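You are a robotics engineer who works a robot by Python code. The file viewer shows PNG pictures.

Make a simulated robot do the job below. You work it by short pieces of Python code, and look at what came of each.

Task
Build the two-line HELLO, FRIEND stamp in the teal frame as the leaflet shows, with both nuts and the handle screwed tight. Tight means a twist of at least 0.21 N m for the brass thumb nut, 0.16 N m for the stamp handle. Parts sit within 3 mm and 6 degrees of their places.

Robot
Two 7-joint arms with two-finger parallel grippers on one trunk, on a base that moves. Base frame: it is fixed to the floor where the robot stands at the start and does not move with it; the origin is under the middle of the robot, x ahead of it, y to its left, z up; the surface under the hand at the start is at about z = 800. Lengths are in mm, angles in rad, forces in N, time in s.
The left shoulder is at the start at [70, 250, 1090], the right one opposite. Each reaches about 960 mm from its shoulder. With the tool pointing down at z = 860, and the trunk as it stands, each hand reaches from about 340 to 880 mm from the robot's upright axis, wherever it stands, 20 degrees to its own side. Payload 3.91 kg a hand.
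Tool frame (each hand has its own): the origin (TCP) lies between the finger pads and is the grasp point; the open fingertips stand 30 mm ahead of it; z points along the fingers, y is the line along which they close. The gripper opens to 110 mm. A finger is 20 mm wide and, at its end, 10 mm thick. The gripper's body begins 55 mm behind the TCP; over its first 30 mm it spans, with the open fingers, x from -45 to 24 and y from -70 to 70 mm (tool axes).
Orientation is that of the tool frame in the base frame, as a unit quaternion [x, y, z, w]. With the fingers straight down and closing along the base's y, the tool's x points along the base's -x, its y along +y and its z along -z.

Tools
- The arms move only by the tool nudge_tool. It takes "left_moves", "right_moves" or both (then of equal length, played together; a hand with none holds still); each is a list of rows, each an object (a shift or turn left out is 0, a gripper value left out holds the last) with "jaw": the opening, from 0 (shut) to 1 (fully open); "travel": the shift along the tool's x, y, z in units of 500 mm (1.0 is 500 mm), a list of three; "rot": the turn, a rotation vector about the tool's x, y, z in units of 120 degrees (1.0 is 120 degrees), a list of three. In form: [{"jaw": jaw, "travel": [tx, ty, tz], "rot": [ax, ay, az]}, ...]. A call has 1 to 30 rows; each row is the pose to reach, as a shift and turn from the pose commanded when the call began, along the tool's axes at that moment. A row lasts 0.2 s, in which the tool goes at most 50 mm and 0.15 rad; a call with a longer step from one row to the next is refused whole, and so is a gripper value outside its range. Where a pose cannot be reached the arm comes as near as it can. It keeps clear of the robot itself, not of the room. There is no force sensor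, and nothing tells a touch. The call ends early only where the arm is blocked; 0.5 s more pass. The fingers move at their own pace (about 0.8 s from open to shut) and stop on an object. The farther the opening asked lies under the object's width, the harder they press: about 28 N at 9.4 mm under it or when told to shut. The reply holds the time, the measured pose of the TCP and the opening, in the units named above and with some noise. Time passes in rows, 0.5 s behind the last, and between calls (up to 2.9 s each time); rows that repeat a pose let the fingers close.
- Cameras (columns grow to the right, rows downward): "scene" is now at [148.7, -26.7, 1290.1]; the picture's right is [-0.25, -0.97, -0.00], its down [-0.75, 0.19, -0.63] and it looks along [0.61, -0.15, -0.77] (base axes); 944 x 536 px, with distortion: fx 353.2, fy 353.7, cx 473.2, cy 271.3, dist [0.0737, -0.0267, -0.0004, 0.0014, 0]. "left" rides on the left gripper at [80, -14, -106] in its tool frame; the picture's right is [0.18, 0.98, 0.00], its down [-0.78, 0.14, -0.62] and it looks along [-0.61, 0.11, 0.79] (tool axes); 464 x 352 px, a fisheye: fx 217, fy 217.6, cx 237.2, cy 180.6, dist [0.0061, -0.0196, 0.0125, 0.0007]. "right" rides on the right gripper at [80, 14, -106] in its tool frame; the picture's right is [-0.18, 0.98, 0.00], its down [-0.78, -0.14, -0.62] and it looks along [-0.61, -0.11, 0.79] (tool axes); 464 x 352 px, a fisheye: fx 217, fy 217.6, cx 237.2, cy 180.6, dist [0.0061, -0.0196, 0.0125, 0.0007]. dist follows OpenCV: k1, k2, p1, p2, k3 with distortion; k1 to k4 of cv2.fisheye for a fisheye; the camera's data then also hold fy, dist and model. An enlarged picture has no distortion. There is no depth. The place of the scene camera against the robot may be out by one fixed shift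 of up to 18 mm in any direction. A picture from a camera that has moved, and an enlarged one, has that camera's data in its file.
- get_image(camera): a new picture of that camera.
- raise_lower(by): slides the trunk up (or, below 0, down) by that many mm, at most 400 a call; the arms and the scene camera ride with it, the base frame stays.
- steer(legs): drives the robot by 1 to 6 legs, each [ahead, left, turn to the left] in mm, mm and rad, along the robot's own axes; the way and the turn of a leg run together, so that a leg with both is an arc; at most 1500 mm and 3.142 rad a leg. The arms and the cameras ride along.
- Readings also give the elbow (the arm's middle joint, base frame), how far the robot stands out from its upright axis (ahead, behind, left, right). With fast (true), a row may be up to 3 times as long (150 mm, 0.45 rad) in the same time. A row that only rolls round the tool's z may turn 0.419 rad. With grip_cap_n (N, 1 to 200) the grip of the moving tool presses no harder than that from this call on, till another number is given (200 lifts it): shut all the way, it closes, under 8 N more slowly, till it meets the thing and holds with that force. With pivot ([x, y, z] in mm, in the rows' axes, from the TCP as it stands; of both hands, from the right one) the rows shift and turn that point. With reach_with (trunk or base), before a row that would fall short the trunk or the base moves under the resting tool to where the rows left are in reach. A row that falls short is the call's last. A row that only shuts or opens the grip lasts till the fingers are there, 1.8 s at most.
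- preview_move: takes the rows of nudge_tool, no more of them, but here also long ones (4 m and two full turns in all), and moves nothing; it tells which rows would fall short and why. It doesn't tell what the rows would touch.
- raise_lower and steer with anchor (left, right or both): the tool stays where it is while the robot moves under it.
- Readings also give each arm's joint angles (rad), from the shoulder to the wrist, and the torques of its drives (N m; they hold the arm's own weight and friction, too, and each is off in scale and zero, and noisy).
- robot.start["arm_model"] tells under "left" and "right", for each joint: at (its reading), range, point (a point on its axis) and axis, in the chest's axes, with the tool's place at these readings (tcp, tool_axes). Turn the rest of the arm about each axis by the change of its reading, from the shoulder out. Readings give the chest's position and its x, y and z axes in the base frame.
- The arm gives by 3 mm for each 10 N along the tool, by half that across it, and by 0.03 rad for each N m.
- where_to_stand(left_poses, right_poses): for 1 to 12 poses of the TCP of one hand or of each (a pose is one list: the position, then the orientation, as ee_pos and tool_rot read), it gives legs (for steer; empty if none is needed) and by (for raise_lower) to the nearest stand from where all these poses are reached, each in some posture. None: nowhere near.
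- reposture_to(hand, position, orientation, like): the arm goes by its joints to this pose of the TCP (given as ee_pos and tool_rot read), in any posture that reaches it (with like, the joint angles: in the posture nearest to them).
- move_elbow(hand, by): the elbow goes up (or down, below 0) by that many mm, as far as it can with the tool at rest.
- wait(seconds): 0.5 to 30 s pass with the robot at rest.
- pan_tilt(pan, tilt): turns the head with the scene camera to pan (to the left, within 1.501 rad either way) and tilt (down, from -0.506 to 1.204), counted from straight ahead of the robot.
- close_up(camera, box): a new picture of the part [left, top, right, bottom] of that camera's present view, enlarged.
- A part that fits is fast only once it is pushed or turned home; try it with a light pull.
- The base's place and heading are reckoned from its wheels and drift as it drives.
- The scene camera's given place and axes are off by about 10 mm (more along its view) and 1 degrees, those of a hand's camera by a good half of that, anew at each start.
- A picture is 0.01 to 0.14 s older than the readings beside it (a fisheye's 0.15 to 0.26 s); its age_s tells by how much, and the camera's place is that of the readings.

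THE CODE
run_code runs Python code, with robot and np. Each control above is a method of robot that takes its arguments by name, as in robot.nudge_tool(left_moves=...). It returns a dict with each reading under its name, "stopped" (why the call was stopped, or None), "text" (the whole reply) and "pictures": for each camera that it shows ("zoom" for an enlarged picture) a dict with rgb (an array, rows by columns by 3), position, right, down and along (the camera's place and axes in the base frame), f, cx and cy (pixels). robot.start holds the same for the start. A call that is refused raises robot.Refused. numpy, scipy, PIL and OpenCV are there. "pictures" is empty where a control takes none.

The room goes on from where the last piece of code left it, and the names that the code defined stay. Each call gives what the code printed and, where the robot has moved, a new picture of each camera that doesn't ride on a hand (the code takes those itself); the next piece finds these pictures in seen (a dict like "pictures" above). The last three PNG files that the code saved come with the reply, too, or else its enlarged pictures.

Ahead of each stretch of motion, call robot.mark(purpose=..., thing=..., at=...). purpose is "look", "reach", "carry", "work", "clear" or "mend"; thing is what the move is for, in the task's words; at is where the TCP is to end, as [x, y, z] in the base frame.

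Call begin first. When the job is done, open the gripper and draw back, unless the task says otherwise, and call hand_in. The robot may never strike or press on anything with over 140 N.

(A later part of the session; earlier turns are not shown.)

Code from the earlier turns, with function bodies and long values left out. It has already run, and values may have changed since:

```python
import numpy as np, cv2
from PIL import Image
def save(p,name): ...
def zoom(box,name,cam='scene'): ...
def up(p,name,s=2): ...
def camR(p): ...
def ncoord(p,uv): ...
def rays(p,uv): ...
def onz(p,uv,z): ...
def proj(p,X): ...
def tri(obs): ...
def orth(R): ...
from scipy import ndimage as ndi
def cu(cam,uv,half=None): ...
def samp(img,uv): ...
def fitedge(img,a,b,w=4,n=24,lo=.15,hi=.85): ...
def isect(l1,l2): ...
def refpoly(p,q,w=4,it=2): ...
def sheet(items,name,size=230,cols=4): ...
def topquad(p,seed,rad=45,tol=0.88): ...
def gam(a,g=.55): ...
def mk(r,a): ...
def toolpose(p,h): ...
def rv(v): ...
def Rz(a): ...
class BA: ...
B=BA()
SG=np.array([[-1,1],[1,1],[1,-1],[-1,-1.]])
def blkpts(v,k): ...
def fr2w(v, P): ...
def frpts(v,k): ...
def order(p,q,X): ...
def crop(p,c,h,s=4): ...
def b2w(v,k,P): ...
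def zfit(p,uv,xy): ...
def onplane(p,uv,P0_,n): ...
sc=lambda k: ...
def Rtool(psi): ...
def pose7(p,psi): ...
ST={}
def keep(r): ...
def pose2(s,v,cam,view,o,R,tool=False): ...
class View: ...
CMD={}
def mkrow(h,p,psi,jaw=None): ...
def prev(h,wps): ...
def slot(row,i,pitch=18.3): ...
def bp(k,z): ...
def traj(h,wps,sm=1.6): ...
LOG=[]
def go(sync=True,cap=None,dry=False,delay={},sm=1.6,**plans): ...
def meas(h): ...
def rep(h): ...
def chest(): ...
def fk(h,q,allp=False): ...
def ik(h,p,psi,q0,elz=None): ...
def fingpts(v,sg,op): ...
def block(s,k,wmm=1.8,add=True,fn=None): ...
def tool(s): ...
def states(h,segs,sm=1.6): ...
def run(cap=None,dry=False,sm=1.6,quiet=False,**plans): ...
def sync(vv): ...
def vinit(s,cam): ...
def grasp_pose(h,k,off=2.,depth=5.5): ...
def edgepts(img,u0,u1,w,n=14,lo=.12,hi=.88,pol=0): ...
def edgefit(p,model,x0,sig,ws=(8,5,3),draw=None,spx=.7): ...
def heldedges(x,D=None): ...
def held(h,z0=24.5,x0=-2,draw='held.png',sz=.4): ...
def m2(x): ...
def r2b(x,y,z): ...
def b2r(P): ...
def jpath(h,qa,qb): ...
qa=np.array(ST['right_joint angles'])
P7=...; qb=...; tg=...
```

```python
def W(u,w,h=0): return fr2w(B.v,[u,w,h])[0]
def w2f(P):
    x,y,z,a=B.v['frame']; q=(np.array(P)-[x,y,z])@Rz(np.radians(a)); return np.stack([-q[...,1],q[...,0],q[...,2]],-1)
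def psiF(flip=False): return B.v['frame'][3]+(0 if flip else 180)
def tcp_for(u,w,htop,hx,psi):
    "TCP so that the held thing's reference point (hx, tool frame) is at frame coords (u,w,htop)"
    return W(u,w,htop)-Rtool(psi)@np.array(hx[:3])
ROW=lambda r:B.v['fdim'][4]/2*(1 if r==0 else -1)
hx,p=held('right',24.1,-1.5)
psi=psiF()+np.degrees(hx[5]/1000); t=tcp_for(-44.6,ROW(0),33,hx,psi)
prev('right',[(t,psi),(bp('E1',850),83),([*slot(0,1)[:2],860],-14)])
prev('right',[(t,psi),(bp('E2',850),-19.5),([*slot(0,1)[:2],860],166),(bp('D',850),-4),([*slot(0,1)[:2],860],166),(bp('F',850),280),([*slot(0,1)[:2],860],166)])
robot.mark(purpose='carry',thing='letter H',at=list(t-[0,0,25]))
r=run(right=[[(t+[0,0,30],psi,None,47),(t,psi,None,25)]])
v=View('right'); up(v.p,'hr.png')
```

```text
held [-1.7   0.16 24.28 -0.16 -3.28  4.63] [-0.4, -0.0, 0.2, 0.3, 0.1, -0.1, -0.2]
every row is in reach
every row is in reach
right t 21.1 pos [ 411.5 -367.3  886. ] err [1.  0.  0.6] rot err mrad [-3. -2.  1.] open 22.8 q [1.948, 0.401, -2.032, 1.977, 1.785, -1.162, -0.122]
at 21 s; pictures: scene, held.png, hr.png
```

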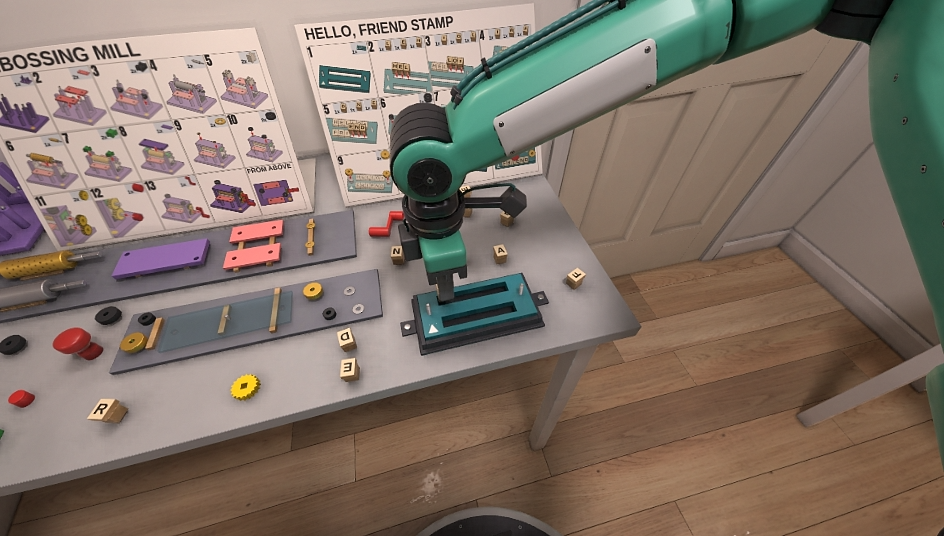

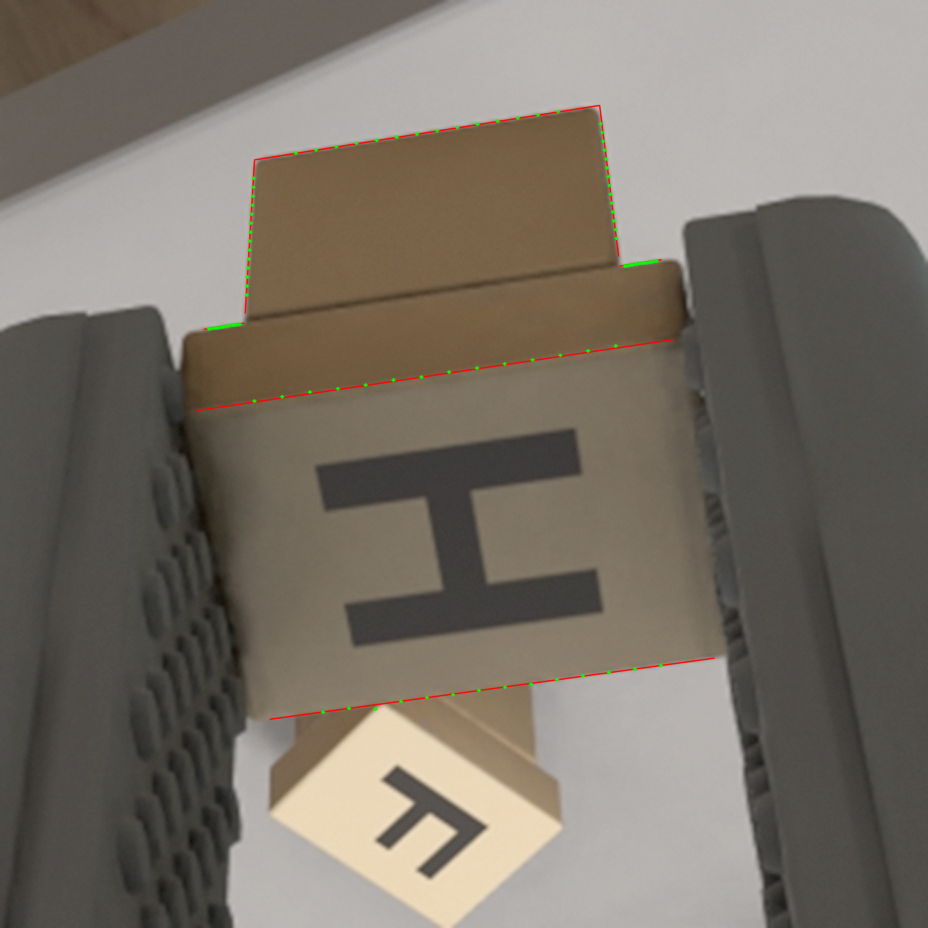

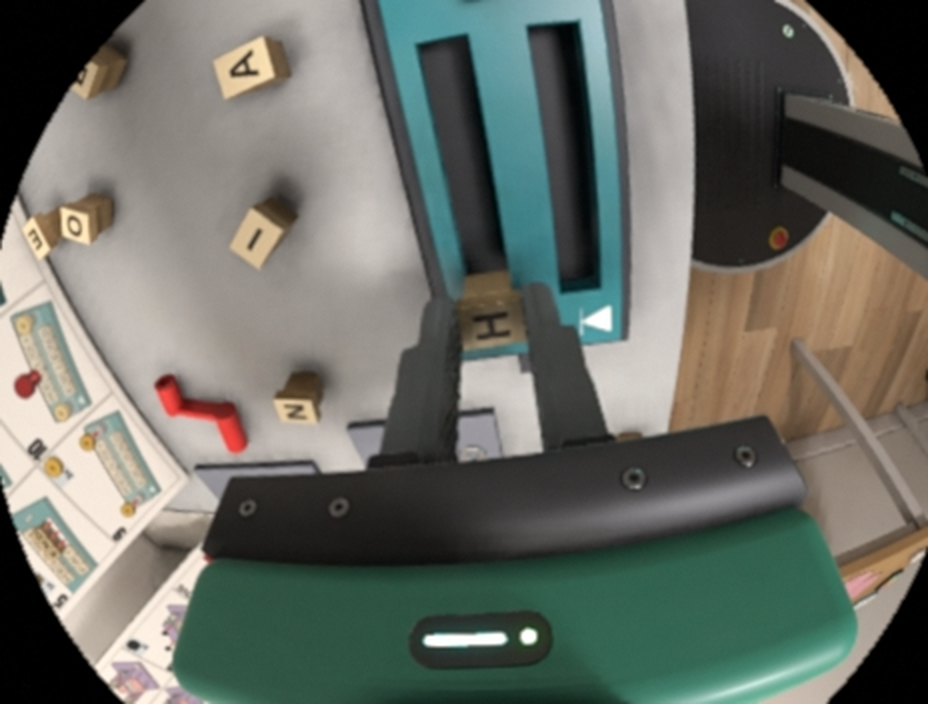

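```python
_r1=BA.r1
def r1b(s,v,ob):
    if not ob.get('line'): return _r1(s,v,ob)
    o,R=s.pose(v,ob['cam'],ob['view'],ob['o'],ob['R'],ob['tool']); c=(ob['fn'](v)-o)@R; n=np.cross(c[0],c[1]); n/=np.linalg.norm(n)
    r=np.zeros((len(ob['n']),3)); r[:,0]=ob['n']@n*1000; return r
BA.r1=r1b
def fedge(v,key):
    L,Wd,sl,sw,pi=v['fdim']; row,side=key; wc=pi/2*(1 if row==0 else -1)
    if side in'tb': s=1 if side=='t' else -1; return np.array([[-sl/2,wc+s*sw/2,0],[sl/2,wc+s*sw/2,0]]),np.array([0,s,0])
    s=1 if side=='r' else -1; return np.array([[s*sl/2,wc-sw/2,0],[s*sl/2,wc+sw/2,0]]),np.array([s,0,0])
def isteal(c): return (c[...,1]-c[...,0]>0.2*c[...,1])&(c[...,2]-c[...,0]>0.2*c[...,2])&(c[...,1]>35)
def occluded(s,X,op):
    "is X hidden by fingers / held block / gripper body?"
    if s.cam=='scene': return False
    t,R=s.tool(); o=(s.c()['position']-t)@R; x=(X-t)@R; P=o+np.linspace(0,1,150)[:,None]*(x-o); a=np.abs(P)
    fing=(a[:,0]<12)&(a[:,1]>op/2-2)&(a[:,1]<op/2+np.where(P[:,2]>10,12,18))&(P[:,2]<32)
    blk=(a[:,0]<13)&(a[:,1]<14)&(P[:,2]>22)&(P[:,2]<s.heldz)
    body=(P[:,2]<-50)&(P[:,0]<27)
    return (fing|blk|body).any()
FILLED=[[],[]]
def frameview(s,heldz=0,wmm=2.,draw=None):
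    s.heldz=heldz; op=ST.get(s.cam+'_opening',0); pics=[]; c=s.c(); n=0
    for key in[(r,sd) for r in(0,1) for sd in'tblr']:
        E,nr=fedge(B.v,key); ts=np.linspace(.04,.96,24) if key[1] in'tb' else np.linspace(.2,.8,6); got={}
        for t in ts:
            Pf=E[0]+t*(E[1]-E[0]); X=W(*Pf)
            ry=c['position']+np.linspace(.75,1,40)[:,None]*(X-c['position']); rf=w2f(ry)
            if any(FILLED[r] and ((rf[:,0]>-58)&(rf[:,0]<max(FILLED[r])+11.5)&(abs(rf[:,1]-ROW(r))<14.5)&(rf[:,2]<8.5)).any() for r in(0,1)): continue
            if occluded(s,X,op): continue
            u=proj(c,X)
            if s.cam!='scene' and not(6<u[0]<458 and 6<u[1]<346 and np.hypot(u[0]-237,u[1]-180)<215): continue
            j=None
            for i,p in enumerate(pics):
                uu=proj(p['c'],X); Hh,Ww=p['rgb'].shape[:2]
                if 30<uu[0]<Ww-30 and 30<uu[1]<Hh-30: j=i;break
            if j is None:
                p=cu(s.cam,u,None if s.cam=='scene' else 45); p['c']=s.c(p); p['img']=ndi.gaussian_filter(p['rgb'].astype(float),(.7,.7,0)); p['pts']=[]; pics.append(p); j=len(pics)-1
                uu=proj(p['c'],X)
                if not(12<uu[0]<p['rgb'].shape[1]-12 and 12<uu[1]<p['rgb'].shape[0]-12): pics.pop(); continue
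            p=pics[j]; ss=np.linspace(wmm,-wmm,81); d=(E[1]-E[0])/np.linalg.norm(E[1]-E[0])
            U=[proj(p['c'],fr2w(B.v,Pf+ss[:,None]*nr+k*d)) for k in(-.6,-.3,0,.3,.6)]; val=sum(samp(p['img'],x) for x in U)/5
            if not isteal(val[:6].mean(0)): continue
            g=ndi.gaussian_filter1d(-np.gradient(val[:,1]+val[:,2]),1.5)
            if g.max()<1.0: continue
            pk=[k for k in range(3,78) if g[k]>=g[k-1] and g[k]>g[k+1] and g[k]>.3*g.max()]
            if not pk: continue
            k=pk[0]; ww=np.clip(g-.6*g[k],0,None)*(abs(np.arange(81)-k)<=4); uv=(U[2]*ww[:,None]).sum(0)/ww.sum()
            got.setdefault(j,[]).append(uv); p['pts'].append(uv)
        for j,uv in got.items():
            B.see(s.cam,s.id,pics[j],uv,lambda v,key=key:fr2w(v,fedge(v,key)[0]),1.2 if s.cam!='scene' else .7,'%d%s'%key); B.obs[-1]['line']=True; n+=1
    if draw:
        ims=[]
        for p in pics[:6]:
            im=p['rgb'].copy()
            for a in p['pts']: cv2.circle(im,tuple((a*16).astype(int)),24,(255,0,0),-1,cv2.LINE_AA,4)
            ims.append(im)
        while len(ims)%3: ims.append(ims[0]*0)
        Image.fromarray(np.vstack([np.hstack(ims[i:i+3]) for i in range(0,len(ims),3)])).save(draw)
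    return n
n0=len(B.obs); frameview(v,52,draw='fr.png')
for k in('A','I','N','O'): v.block(k)
B.solve(len(B.obs)-n0); B.show(['cam_right','blk','fdim','frame',v.id])
hx,p=held('right',24.2,-1.7)
def where(v,hx):
    t,R=v.tool(); Rb=R@rv(hx[3:6]/1000); top=t+R@hx[:3]; bot=top+Rb@[0,0,24.3]; y=Rb[:,1]
    dy=(np.degrees(np.arctan2(y[1],y[0]))-B.v['frame'][3]+90)%180-90
    print('top',w2f(top).round(2),'bottom',w2f(bot).round(2),'yaw',round(dy,2),'rows',round(ROW(0),2)); return w2f(top),w2f(bot),dy
where(v,hx)
```

```text
0t:0.3 0t:0.6 0t:0.7 0b:0.8 0b:0.3 0b:0.2 0r:0.9 1t:0.2 1t:1.4 1t:1.9 1b:0.6 1b:2.2 1b:3.8 1l:0.2 1r:1.5 rA:0.3 rI:0.4 rN:0.2 rO:0.8
cam_right [-4.364 -2.465  1.187  2.649 -8.66  -4.255] +- [0.187 0.231 0.517 1.299 1.034 0.904]
blk [ 17.722  23.699 827.522] +- [0.033 0.037 0.561]
fdim [167.824  76.263 110.626  18.848  38.828] +- [0.302 0.268 0.13  0.049 0.062]
frame [ 381.186 -404.251  827.734  -14.151] +- [0.366 0.284 0.572 0.052]
v7r [-0.07   0.12   0.724 -0.926  0.792 -0.452] +- [0.326 0.361 0.324 1.311 1.223 0.937]
held [-1.55  0.27 24.15  5.25 -2.25  4.49] [-0.5, -0.1, 0.4, 0.2, 0.1, 0.0, -0.1]
top [-44.34  18.46  34.53] bottom [-44.3   18.6   10.23] yaw 0.01 rows 19.41
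at 21 s; pictures: fr.png, held.png
```

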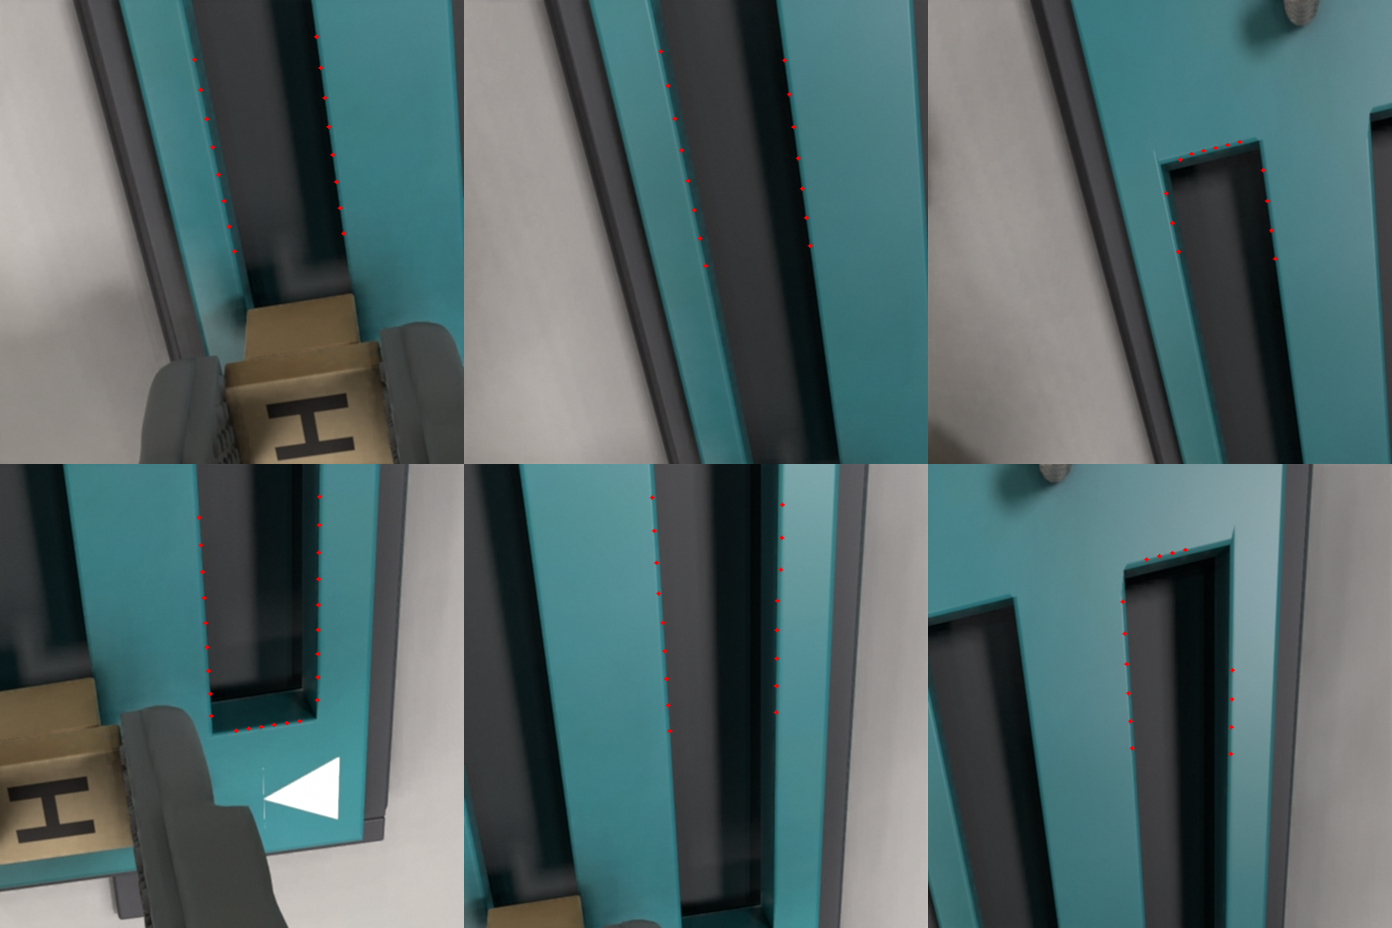

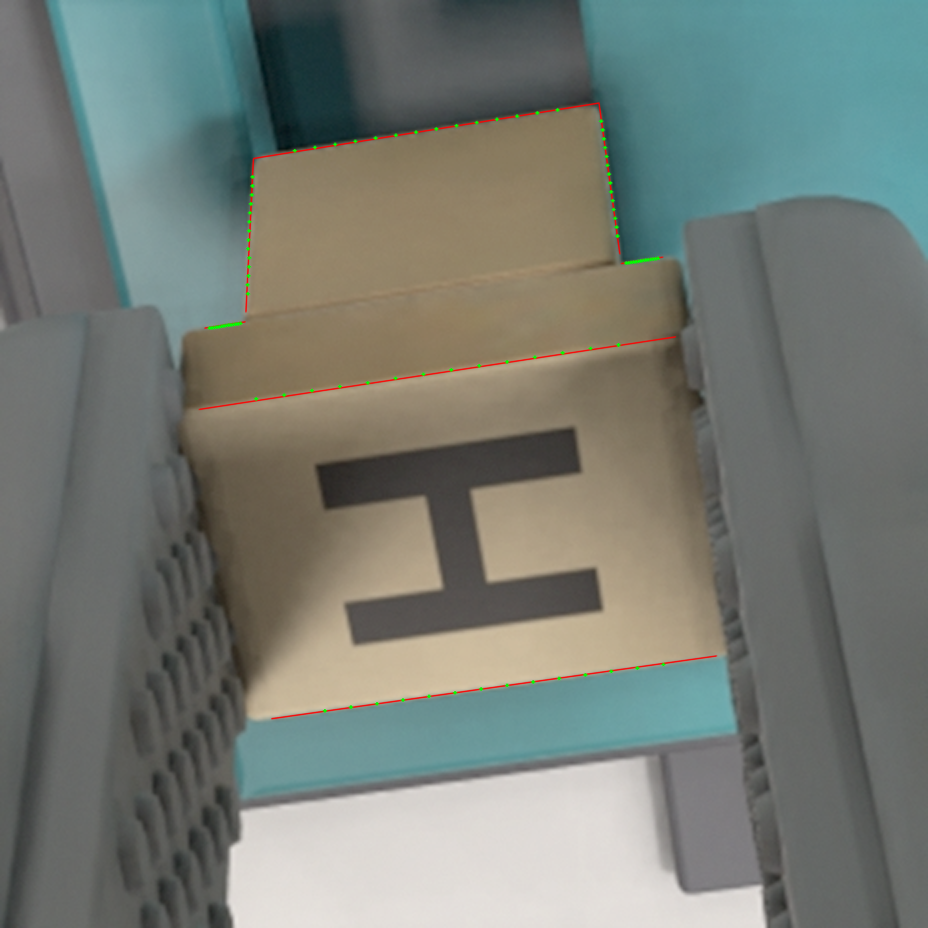

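```python
def fdir(du,dw,dh): return W(du,dw,dh)-W(0,0,0)
top,bot,dy=where(v,hx)
robot.mark(purpose='carry',thing='letter H',at=list(CMD['right']['p']-[0,0,27]))
r=run(right=[[(CMD['right']['p']+fdir(-44.6-bot[0],ROW(0)-bot[1],1.8-bot[2]),CMD['right']['psi']-dy,None,10)]])
def check(h,hx0,nb=(),show=0):
    v=View(h); n0=len(B.obs); frameview(v,52)
    for k in nb: v.block(k)
    B.solve(len(B.obs)-n0 if show else False); print('view corr',B.v[v.id].round(1),'frame',B.v['frame'].round(2))
    hx,p=held(h,hx0[2],hx0[0]); return v,hx,where(v,hx)
v,hx,(top,bot,dy)=check('right',hx,('A','I','N'),1)
```

```text
top [-44.34  18.46  34.53] bottom [-44.3   18.6   10.23] yaw 0.01 rows 19.41
right t 22.2 pos [ 410.5 -366.8  876.6] err [-0.9  0.4 -0.3] rot err mrad [-0. -3.  1.] open 22.8 q [1.932, 0.396, -2.039, 1.974, 1.768, -1.154, -0.115]
0t:0.4 0t:0.8 0t:1.0 0b:0.8 0b:0.6 0b:3.1 0r:0.2 1t:0.4 1t:1.5 1t:2.0 1b:0.5 1b:1.9 1b:3.9 1l:0.2 1r:0.9 rA:0.3 rI:0.3 rN:0.1
view corr [ 0.1 -0.3  0.3 -1.2  0.5 -0.3] frame [ 381.15 -404.23  827.72  -14.15]
held [-1.35  0.21 23.88  1.84 -3.19  6.03] [-0.1, 0.0, 0.1, 0.1, -0.2, 0.2, -0.0]
top [-44.66  19.46  25.04] bottom [-44.64  19.54   0.74] yaw -0.08 rows 19.39
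at 22 s; pictures: scene, held.png
```

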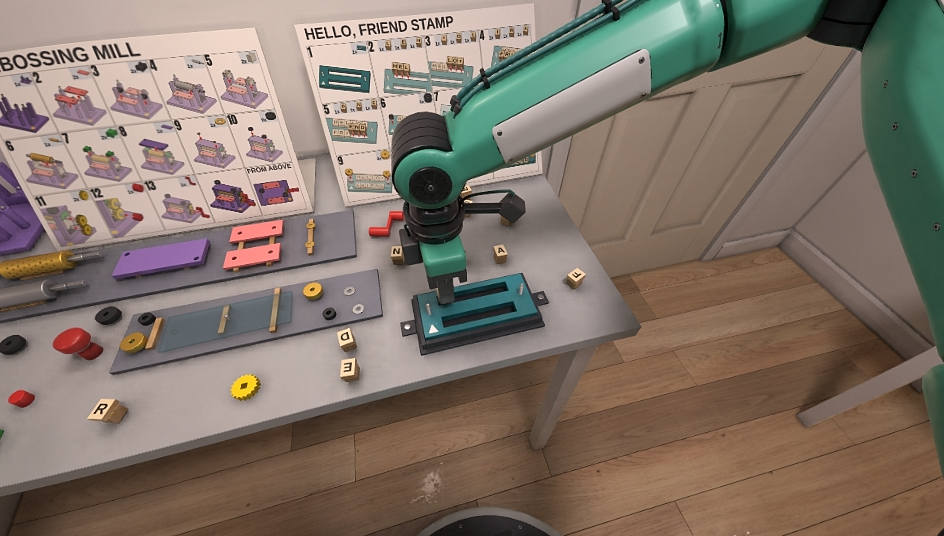

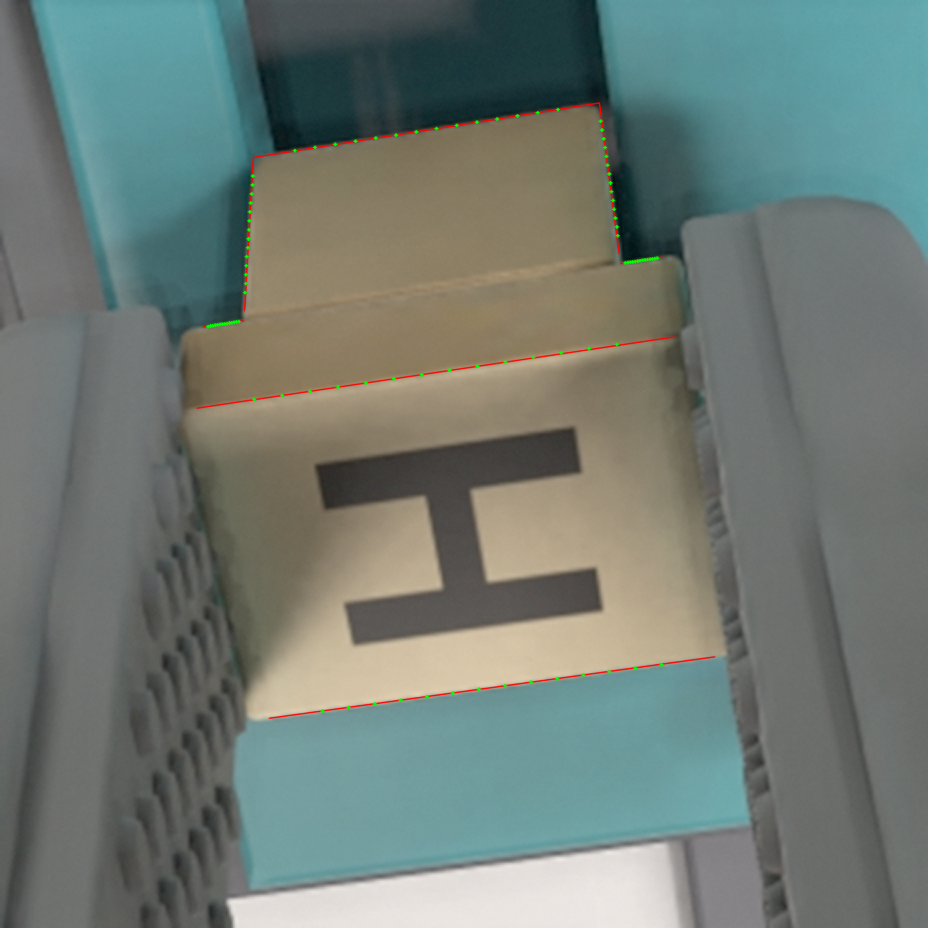

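```python
c=CMD['right']['p']
a=c+fdir(0,ROW(0)-bot[1],9.0-top[2]); b=c+fdir(-46.1-top[0],ROW(0)-bot[1],7.6-top[2])
r=run(right=[[(a,None,None,7),(b,None,None,2.5)]],sm=1.0)
print(ST['right_joint torques'],LOG[-2]['right_joint torques'])
v,hx,(top,bot,dy)=check('right',hx,('A','I','N'))
```

```text
right t 23.3 pos [ 412.2 -365.5  860.5] err [0.6 0.3 1. ] rot err mrad [-4. -1.  1.] open 22.8 q [1.913, 0.379, -2.066, 1.965, 1.742, -1.124, -0.103]
[22.19, -0.92, 9.31, -2.82, 0.07, 0.34, 0.07] [22.7, -0.34, 9.21, -2.89, 0.03, -0.08, 0.09]
view corr [ 0.1  0.6  0.7 -0.2 -0.1  0.6] frame [ 381.22 -404.26  827.5   -14.14]
held [-1.41  0.27 23.96  3.6  -2.48  6.52] [-0.2, -0.1, 0.2, 0.2, 0.0, -0.0, -0.1]
top [-46.09  19.4    9.62] bottom [-46.07  19.53 -14.68] yaw -0.07 rows 19.39
at 23 s; pictures: scene, held.png
```

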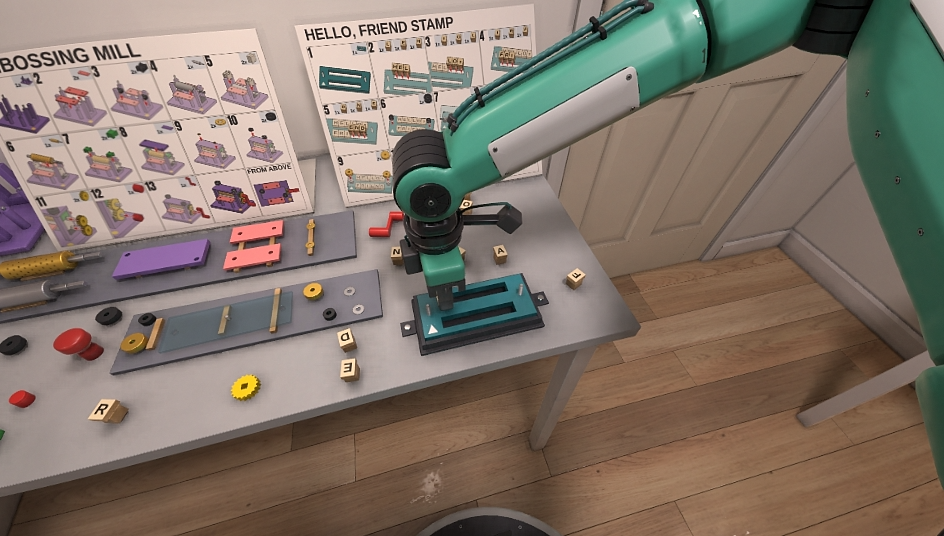

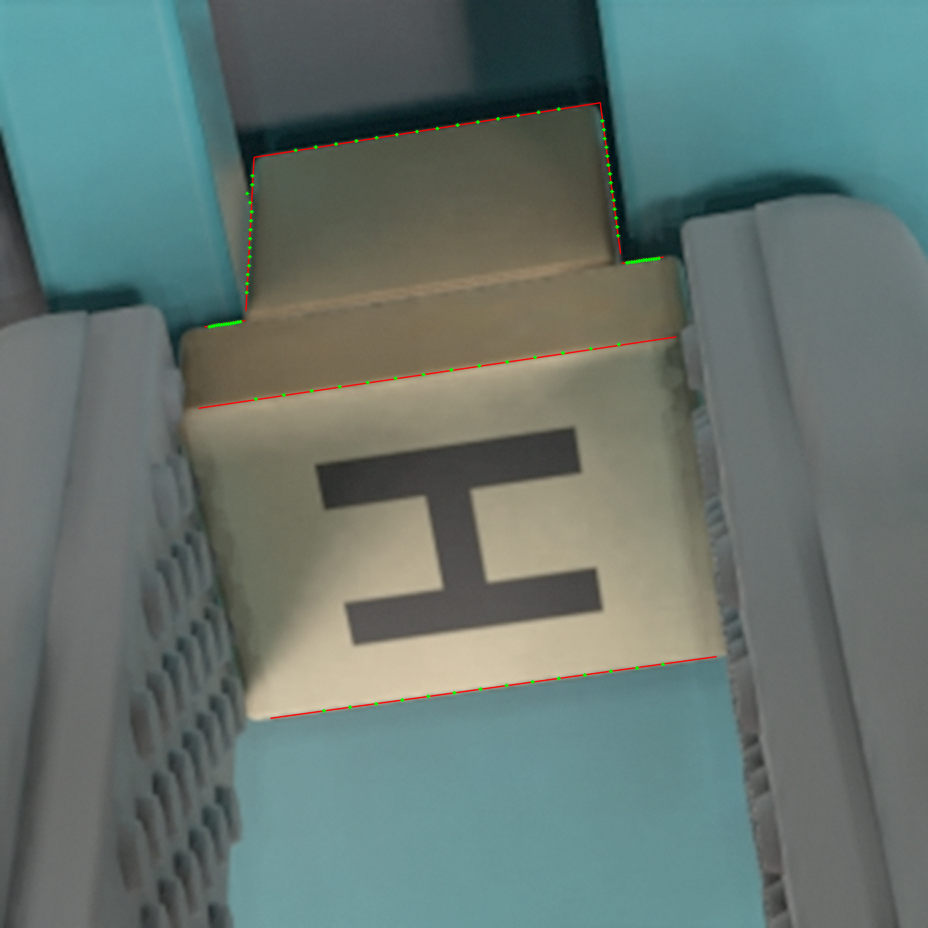

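```python
def hover_for(h,k,psi_near,off=2.,dz=42):
    x,y,a=B.v['b_'+k]; psi=a+180*round((psi_near-a)/180)
    return np.array([x,y,B.v['blk'][2]-5.5+30+dz])+Rtool(psi)[:,0]*off,psi
c=CMD['right']['p']-[0,0,2.0]
robot.mark(purpose='carry',thing='letter H',at=list(c))
run(right=[[(c,None,None,3)],('jaw',31)],sm=1.0)
FILLED[0].append(-46.1)
hv,psi=hover_for('right','E1',83,-2)
robot.mark(purpose='reach',thing='letter E',at=list(hv-[0,0,42]))
r=run(right=[[(c+[0,0,45],None,None,30),(hv+[0,0,12],psi,38,47),(hv,psi,38,25)]])
def slotpts(v,k):
    u,w,h,a=v['p_'+k]; bw,bl,_=v['blk']; P=np.c_[SG[:,0]*bw/2,SG[:,1]*bl/2,np.zeros(4)]@Rz(np.radians(a)).T+[u,w,h]; return fr2w(v,P)
vs=View('scene'); n0=len(B.obs); frameview(vs)
for k in('A','N','F','D','E2'): vs.block(k)
B.add('p_H',[-46.1,ROW(0),7.4,0],[3,.2,3,3]); vs.block('pH',fn=lambda v:slotpts(v,'H'))
v=View('right')
for k in('E1','O','I','A','L1'): v.block(k)
B.solve(len(B.obs)-n0); B.show(['p_H','b_E1',v.id,vs.id]); sheet(vs.it+v.it,'q.png',cols=6,size=155)
save(vs.zoom(np.array([W(-70,30,0),W(-20,0,0)])),'z.png')
```

```text
right t 24.1 pos [ 410.8 -364.6  858.6] err [-0.8  1.2  1.1] rot err mrad [-3. -2.  1.] open 31.1 q [1.909, 0.379, -2.068, 1.967, 1.737, -1.122, -0.101]
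right t 27.6 pos [ 635.4 -515.9  893.2] err [ 1.1  0.9 -0.7] rot err mrad [-4.  4.  3.] open 38.1 q [1.85, 0.295, -2.142, 1.114, 2.042, -1.278, 0.55]
0t:0.2 0b:0.4 0r:0.6 1t:0.1 1b:0.1 1l:0.4 1r:0.5 sA:0.5 sN:0.1 sF:0.4 sD:0.2 sE2:0.3 spH:0.1 rE1:0.3 rO:0.3 rI:12.3 rA:2.5 rL1:0.7
p_H [-46.498  19.391   8.448   0.267] +- [0.133 0.199 0.34  0.44 ]
b_E1 [ 632.636 -516.815   82.9  ] +- [0.401 0.278 0.207]
v11r [-0.967  0.263 -0.806 -0.465 -2.603  3.521] +- [0.314 0.307 0.302 1.781 1.55  0.9  ]
v10s [-0.321 -0.557  0.311  2.232 -0.675  1.364] +- [0.476 0.542 0.446 1.151 1.152 1.069]
at 28 s; pictures: scene, q.png, z.png
```

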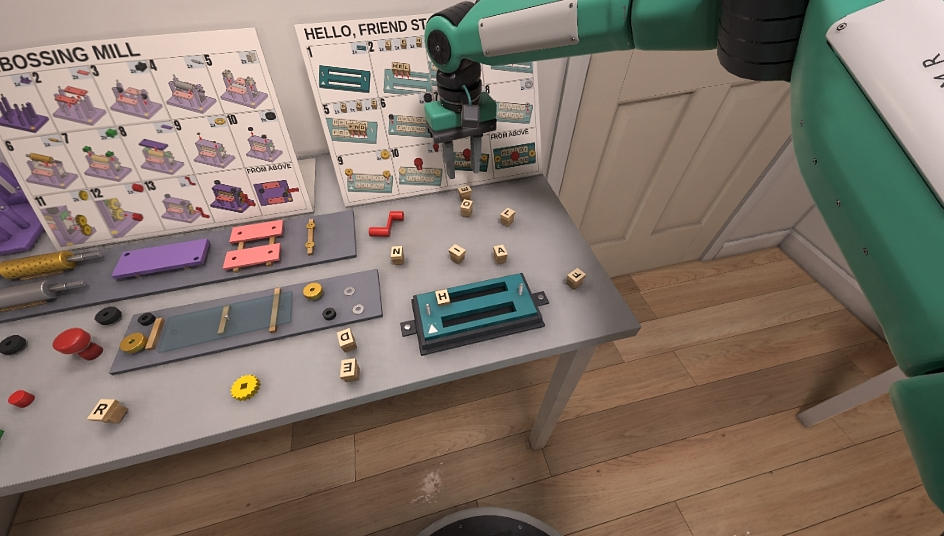

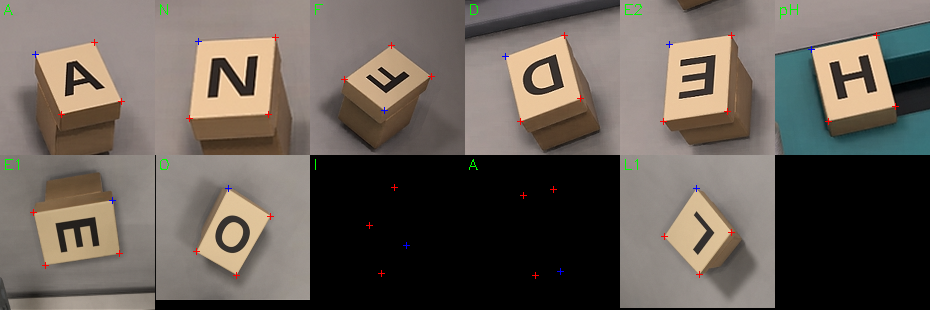

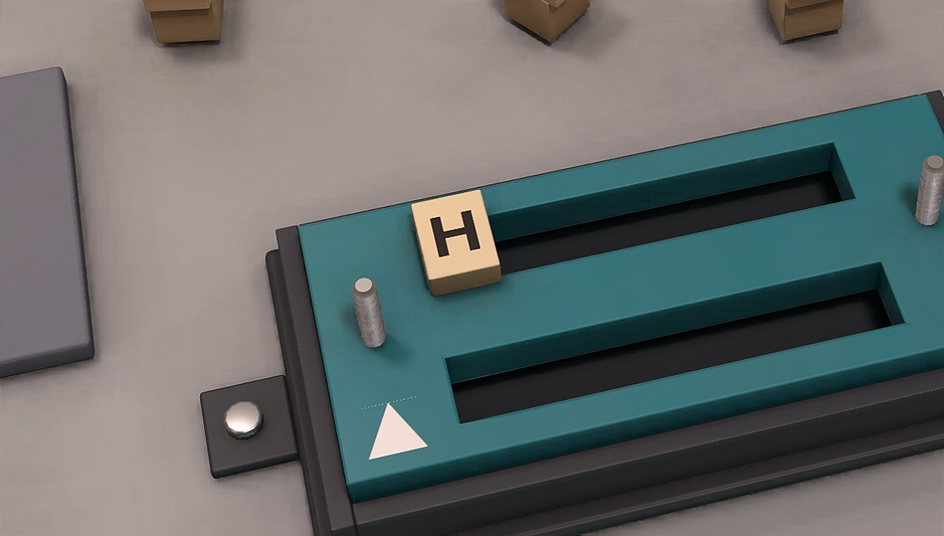

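```python
def prune(n0,lim=2.5):
    bad=[o for o in B.obs[n0:] if not o.get('line') and np.sqrt((B.r1(B.v,o)**2).sum(1).mean())>lim]
    if bad: print('drop',[o['tag'] for o in bad]); B.obs=[o for o in B.obs if not any(o is b for b in bad)]; B.solve(False)
prune(n0,2)
ONTABLE=['E1','L1','L2','O','C','F','R','I','E2','N','D','A']; PLACED={'H':0}
def visible(s,X):
    c=s.c(); u=proj(c,X)
    if ((X-c['position'])@c['along']<0).any(): return False
    if s.cam=='scene': return ((u>10)&(u<[934,526])).all()
    if not(((u>12)&(u<[452,340])).all() and (np.hypot(u[:,0]-237,u[:,1]-180)<195).all()): return False
    d=X.mean(0)-c['position']
    if -d[2]/np.linalg.norm(d)<.55: return False
    return not any(occluded(s,x,ST[s.cam+'_opening']) for x in X)
def survey(h,heldz=0,frame=True,must=None,show=True):
    v=View(h); v.heldz=heldz; n0=len(B.obs)
    if frame: frameview(v,heldz)
    for k in ONTABLE:
        if visible(v,blkpts(B.v,k)) or k==must: v.block(k)
    for k in PLACED:
        if visible(v,slotpts(B.v,k)): v.block('p'+k,1.0,fn=lambda v_,k=k:slotpts(v_,k))
    B.solve(False); prune(n0)
    if show: print(h,'survey',' '.join('%s:%.1f'%(o['tag'],np.sqrt((B.r1(B.v,o)**2).sum(1).mean())) for o in B.obs[n0:] if not o.get('line')),'lines',sum(len(o['n']) for o in B.obs[n0:] if o.get('line')),'corr',B.v[v.id].round(1))
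    return v
NAME=lambda k:'comma' if k=='C' else 'letter '+k[0]
HX={}
def pick(h,k,v,off):
    sync(v); g,psi=grasp_pose(h,k,off); robot.mark(purpose='reach',thing=NAME(k),at=list(g))
    run(**{h:[[(g+[0,0,14],psi,34,25),(g,psi,34,12)],('hold',1),('jaw',0)]})
    assert 21.5<ST[h+'_opening']<24.5
    ONTABLE.remove(k); HX[h],p=held(h,24.5,-off,sz=.6)
def carry_wps(h,row,u,psi_p,hb=6,lift=36,via=[]):
    hx=HX[h]; psi=psi_p+np.degrees(hx[5]/1000); t=tcp_for(u,ROW(row),24.3+hb,hx,psi); c=CMD[h]['p']; zc=max(c[2]+lift,t[2]+28)
    return [([c[0],c[1],zc],None,None,30)]+via+[([t[0],t[1],zc],psi,None,47),(t,psi,None,18)],t
def measure(h):
    v=survey(h,52); HX[h],p=held(h,HX[h][2],HX[h][0],sz=.15); return where(v,HX[h])
pick('right','E1',v,-2.2)
wps,t=carry_wps('right',0,-46.3+18+4,psiF(True))
run(dry=True,right=[wps])
robot.mark(purpose='carry',thing='letter E',at=list(t-[0,0,22]))
run(right=[wps]); top,bot,dy=measure('right'); up(robot.get_image(camera='right')['pictures']['right'],'hr.png')
```

```text
drop ['rI', 'rA']
sync right [-1.28  1.71  1.07] 0.22 tilt [-5.5 -2.2]
right t 29.3 pos [ 634.9 -518.7  851.2] err [ 0.2 -1.7 -0.7] rot err mrad [-2. -4. -7.] open 23.0 q [1.794, 0.288, -2.162, 1.107, 2.019, -1.213, 0.56]
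held [ 2.2   0.21 23.09  6.25  0.6  -0.02] [-0.2, 0.2, 0.2, 0.1, -0.2, 0.3, -0.1]
17 rows every row is in reach
right t 33.0 pos [ 405.  -389.7  881.2] err [-0.4 -2.1  0. ] rot err mrad [ 2.  1. -4.] open 23.0 q [2.143, 0.332, -2.285, 2.002, 1.941, -0.932, 2.923]
drop ['rpH']
right survey rI:0.6 lines 39 corr [-0.1 -0.8  0.7 -0.9 -1.2  3.8]
held [ 2.3   0.17 22.91  6.24  0.94  1.52] [-0.3, 0.6, 0.1, -0.0, -0.4, 0.3, -0.2]
top [-22.85  20.43  31.37] bottom [-22.95  20.27   7.07] yaw -0.11 rows 19.4
at 33 s; pictures: scene, held.png, hr.png
```

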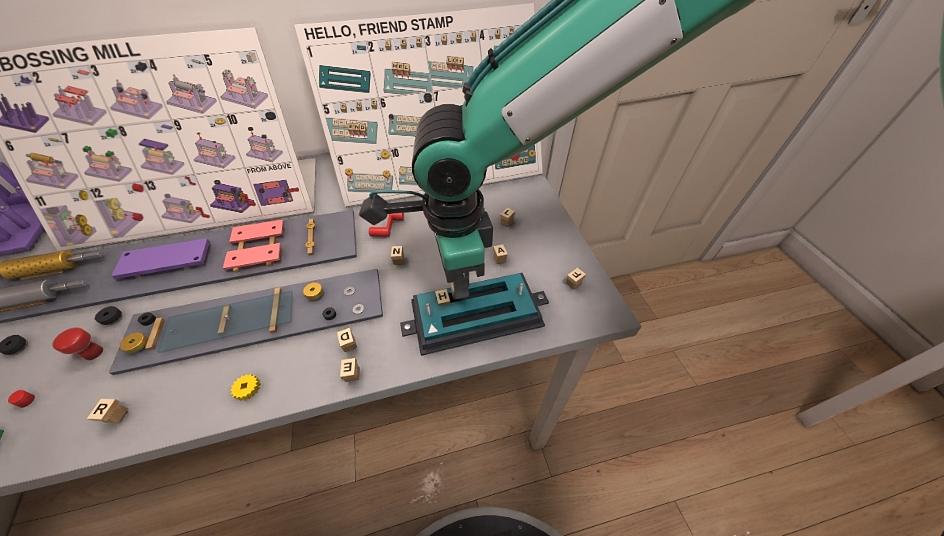

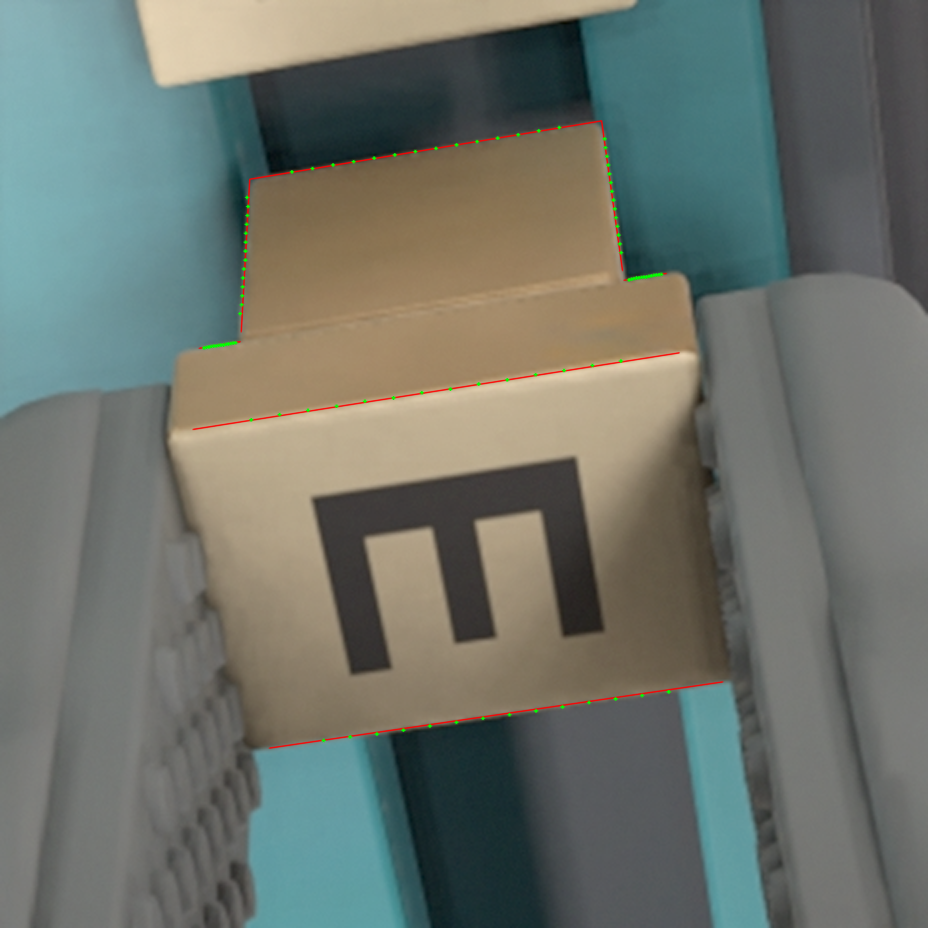

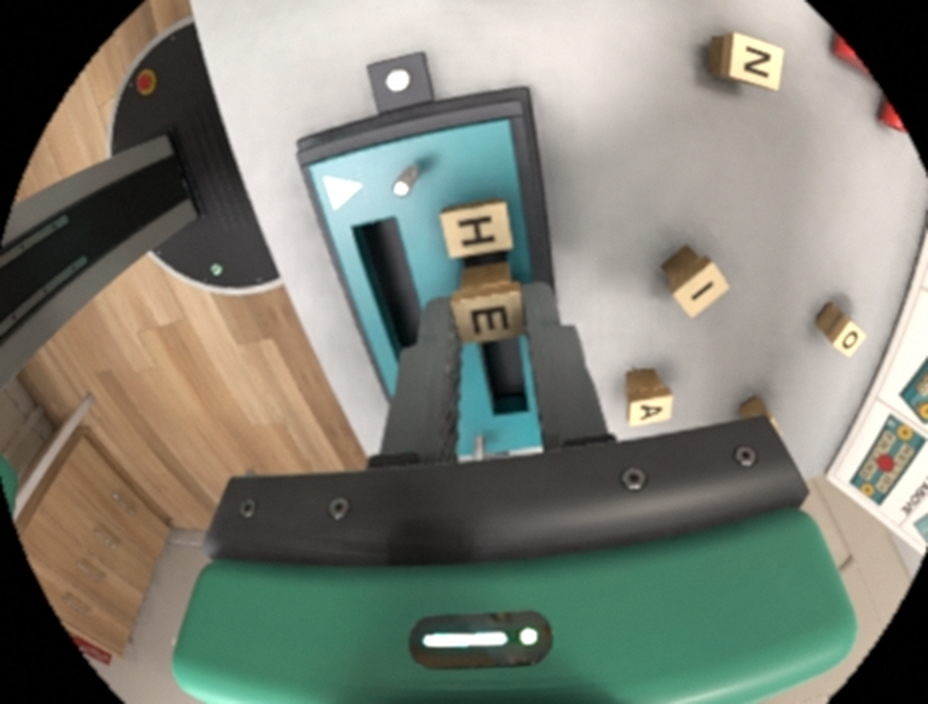

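```python
v=View('right'); v.heldz=52; n0=len(B.obs); frameview(v,52,draw='fr.png'); v.block('I'); v.block('N');v.block('A'); B.solve(len(B.obs)-n0)
X=slotpts(B.v,'H'); p=v.zoom(X,1.8); u=proj(v.c(p),X); q=refpoly(p,u,12,3); print(u,q); sheet([('pred',p,u),('fit',p,q)],'q.png',460,2)
print(w2f(onz(v.c(p),q,B.v['frame'][2]+8)))
```

```text
0t:0.5 0b:1.0 0r:0.6 1t:2.2 1b:2.7 1b:1.3 1l:0.5 rI:0.5 rN:0.4 rA:0.5
[[333.241 141.476]
 [356.001 301.898]
 [148.044 337.957]
 [110.933 183.211]] [[339.996 138.367]
 [362.031 299.918]
 [152.902 335.282]
 [116.56  180.457]]
[[-55.447  31.941   8.   ]
 [-37.583  31.965   8.   ]
 [-37.601   8.098   8.   ]
 [-55.346   8.072   8.   ]]
at 33 s; pictures: fr.png, q.png
```

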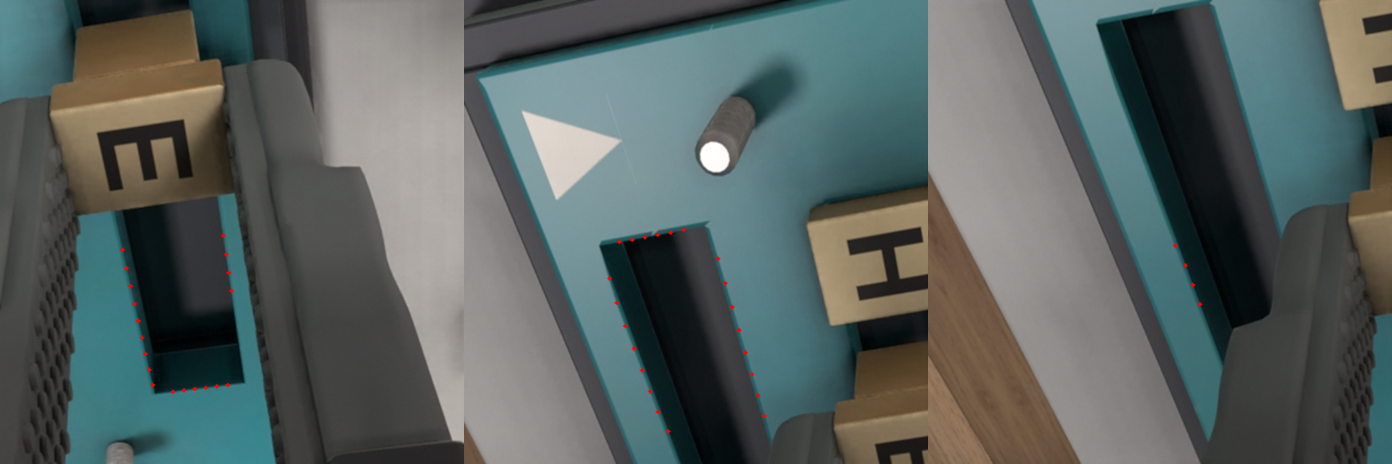

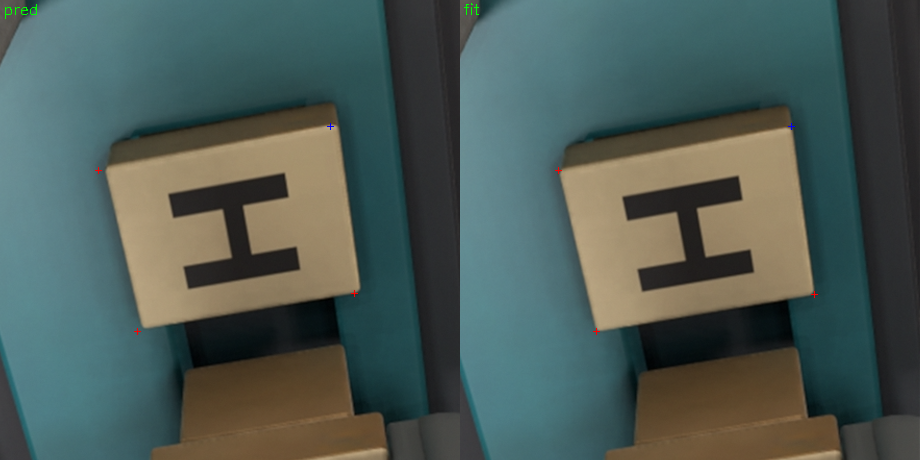

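```python
def ortho(v,u0,u1,w0,w1,h=0,s=16,half=26):
    uu,ww=np.meshgrid(np.arange(u0,u1,1/s),np.arange(w1,w0,-1/s)); X=fr2w(B.v,np.c_[uu.ravel(),ww.ravel(),np.full(uu.size,h)])
    p=v.zoom(W((u0+u1)/2,(w0+w1)/2,h),minh=half); return samp(p['rgb'].astype(float),proj(v.c(p),X)).reshape(*uu.shape,3).astype(np.uint8)
def strip(v,u0,wc,half=26):
    im=gam(ortho(v,u0,u0+12,wc-14,wc+14,0,24,half),.7).copy()
    for w in(-1,1):
        y=int(round((14-w*B.v['fdim'][3]/2)*24)); im[y,:40]=(255,0,0)
    return im
Image.fromarray(np.hstack([strip(v,-38,ROW(0)),strip(v,25,ROW(0)),strip(v,-58,ROW(1)),strip(v,-35,ROW(1))])).save('z.png'); print(B.v['fdim'])
```

```text
[167.921  76.496 110.759  18.936  38.841]
at 33 s; pictures: z.png
```

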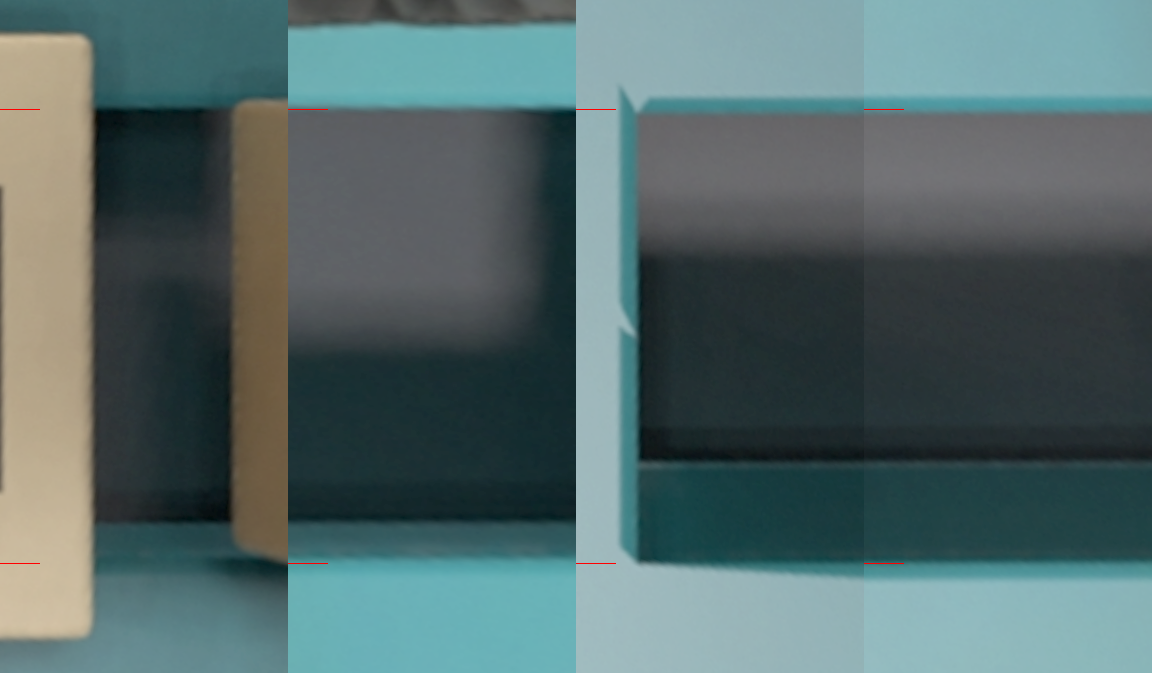

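```python
def frameview(s,heldz=0,wmm=2.,draw=None):
    s.heldz=heldz; op=ST.get(s.cam+'_opening',0); pics=[]; c=s.c(); n=0; cf=w2f(c['position'])
    for key in[(r,sd) for r in(0,1) for sd in'tblr']:
        E,nr=fedge(B.v,key); ts=np.linspace(.04,.96,30) if key[1] in'tb' else np.linspace(.2,.8,6); got={}
        wall=-((cf-E[0])@nr)/cf[2]*14   # apparent width of the visible wall
        if -.3<wall<3.2: continue
        for t in ts:
            Pf=E[0]+t*(E[1]-E[0]); X=W(*Pf)
            ry=c['position']+np.linspace(.75,1,40)[:,None]*(X-c['position']); rf=w2f(ry)
            if any(FILLED[r] and ((rf[:,0]>-58)&(rf[:,0]<max(FILLED[r])+11.5)&(abs(rf[:,1]-ROW(r))<14.5)&(rf[:,2]<9)).any() for r in(0,1)): continue
            if occluded(s,X,op): continue
            u=proj(c,X)
            if s.cam!='scene' and not(6<u[0]<458 and 6<u[1]<346 and np.hypot(u[0]-237,u[1]-180)<215): continue
            j=None
            for i,p in enumerate(pics):
                uu=proj(p['c'],X); Hh,Ww=p['rgb'].shape[:2]
                if 30<uu[0]<Ww-30 and 30<uu[1]<Hh-30: j=i;break
            if j is None:
                p=cu(s.cam,u,None if s.cam=='scene' else 40); p['c']=s.c(p); p['img']=ndi.gaussian_filter(p['rgb'].astype(float),(.7,.7,0)); p['pts']=[]; pics.append(p); j=len(pics)-1
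                uu=proj(p['c'],X)
                if not(12<uu[0]<p['rgb'].shape[1]-12 and 12<uu[1]<p['rgb'].shape[0]-12): pics.pop(); continue
            p=pics[j]; ss=np.linspace(wmm,-wmm,81); d=(E[1]-E[0])/np.linalg.norm(E[1]-E[0])
            U=[proj(p['c'],fr2w(B.v,Pf+ss[:,None]*nr+k*d)) for k in(-.6,-.3,0,.3,.6)]; val=sum(samp(p['img'],x) for x in U)/5
            if not isteal(val[:6].mean(0)): continue
            g=ndi.gaussian_filter1d(-np.gradient(val[:,1]+val[:,2]-1.6*val[:,0]),1.5); k=g.argmax()
            if g.max()<1.0 or k<3 or k>77: continue
            ww=np.clip(g-.6*g[k],0,None)*(abs(np.arange(81)-k)<=4); uv=(U[2]*ww[:,None]).sum(0)/ww.sum()
            got.setdefault(j,[]).append(uv); p['pts'].append(uv)
        for j,uv in got.items():
            B.see(s.cam,s.id,pics[j],uv,lambda v,key=key:fr2w(v,fedge(v,key)[0]),.8 if s.cam!='scene' else .6,'%d%s'%key); B.obs[-1]['line']=True; n+=1
    return n
B.obs=[o for o in B.obs if not(o.get('line') and o['cam']!='scene') and o['tag'] not in('rs1','rs2','ls1','ls2','rout')]
def placed(k,row,u):
    B.add('p_'+k,[u,ROW(row),8.0,0],[2,.4,.12,2]); PLACED[k]=row
placed('H',0,-46.3)
n0=len(B.obs); top,bot,dy=measure('right'); print(' '.join('%s:%.1f'%(o['tag'],np.sqrt((B.r1(B.v,o)**2).sum(1).mean())) for o in B.obs[n0:])); B.show(['fdim','p_H','blk'])
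```

```text
right survey rI:0.4 rpH:0.5 lines 36 corr [-0.  -0.6  0.7 -1.2 -0.4  3.5]
held [ 2.39  0.2  22.75  6.13 -0.42  0.48] [-0.3, 0.5, 0.1, -0.0, -0.3, 0.3, -0.2]
top [-22.75  20.51  31.47] bottom [-22.82  20.33   7.17] yaw -0.06 rows 19.46
0r:0.1 1t:0.1 1b:0.1 1b:0.0 1l:0.2 rI:0.4 rpH:0.5
fdim [167.661  76.85  110.456  18.727  38.92 ] +- [0.323 0.292 0.133 0.056 0.09 ]
p_H [-46.394  19.876   7.946   0.217] +- [0.088 0.084 0.101 0.193]
blk [ 17.73   23.717 826.948] +- [0.025 0.028 0.397]
at 33 s; pictures: held.png
```

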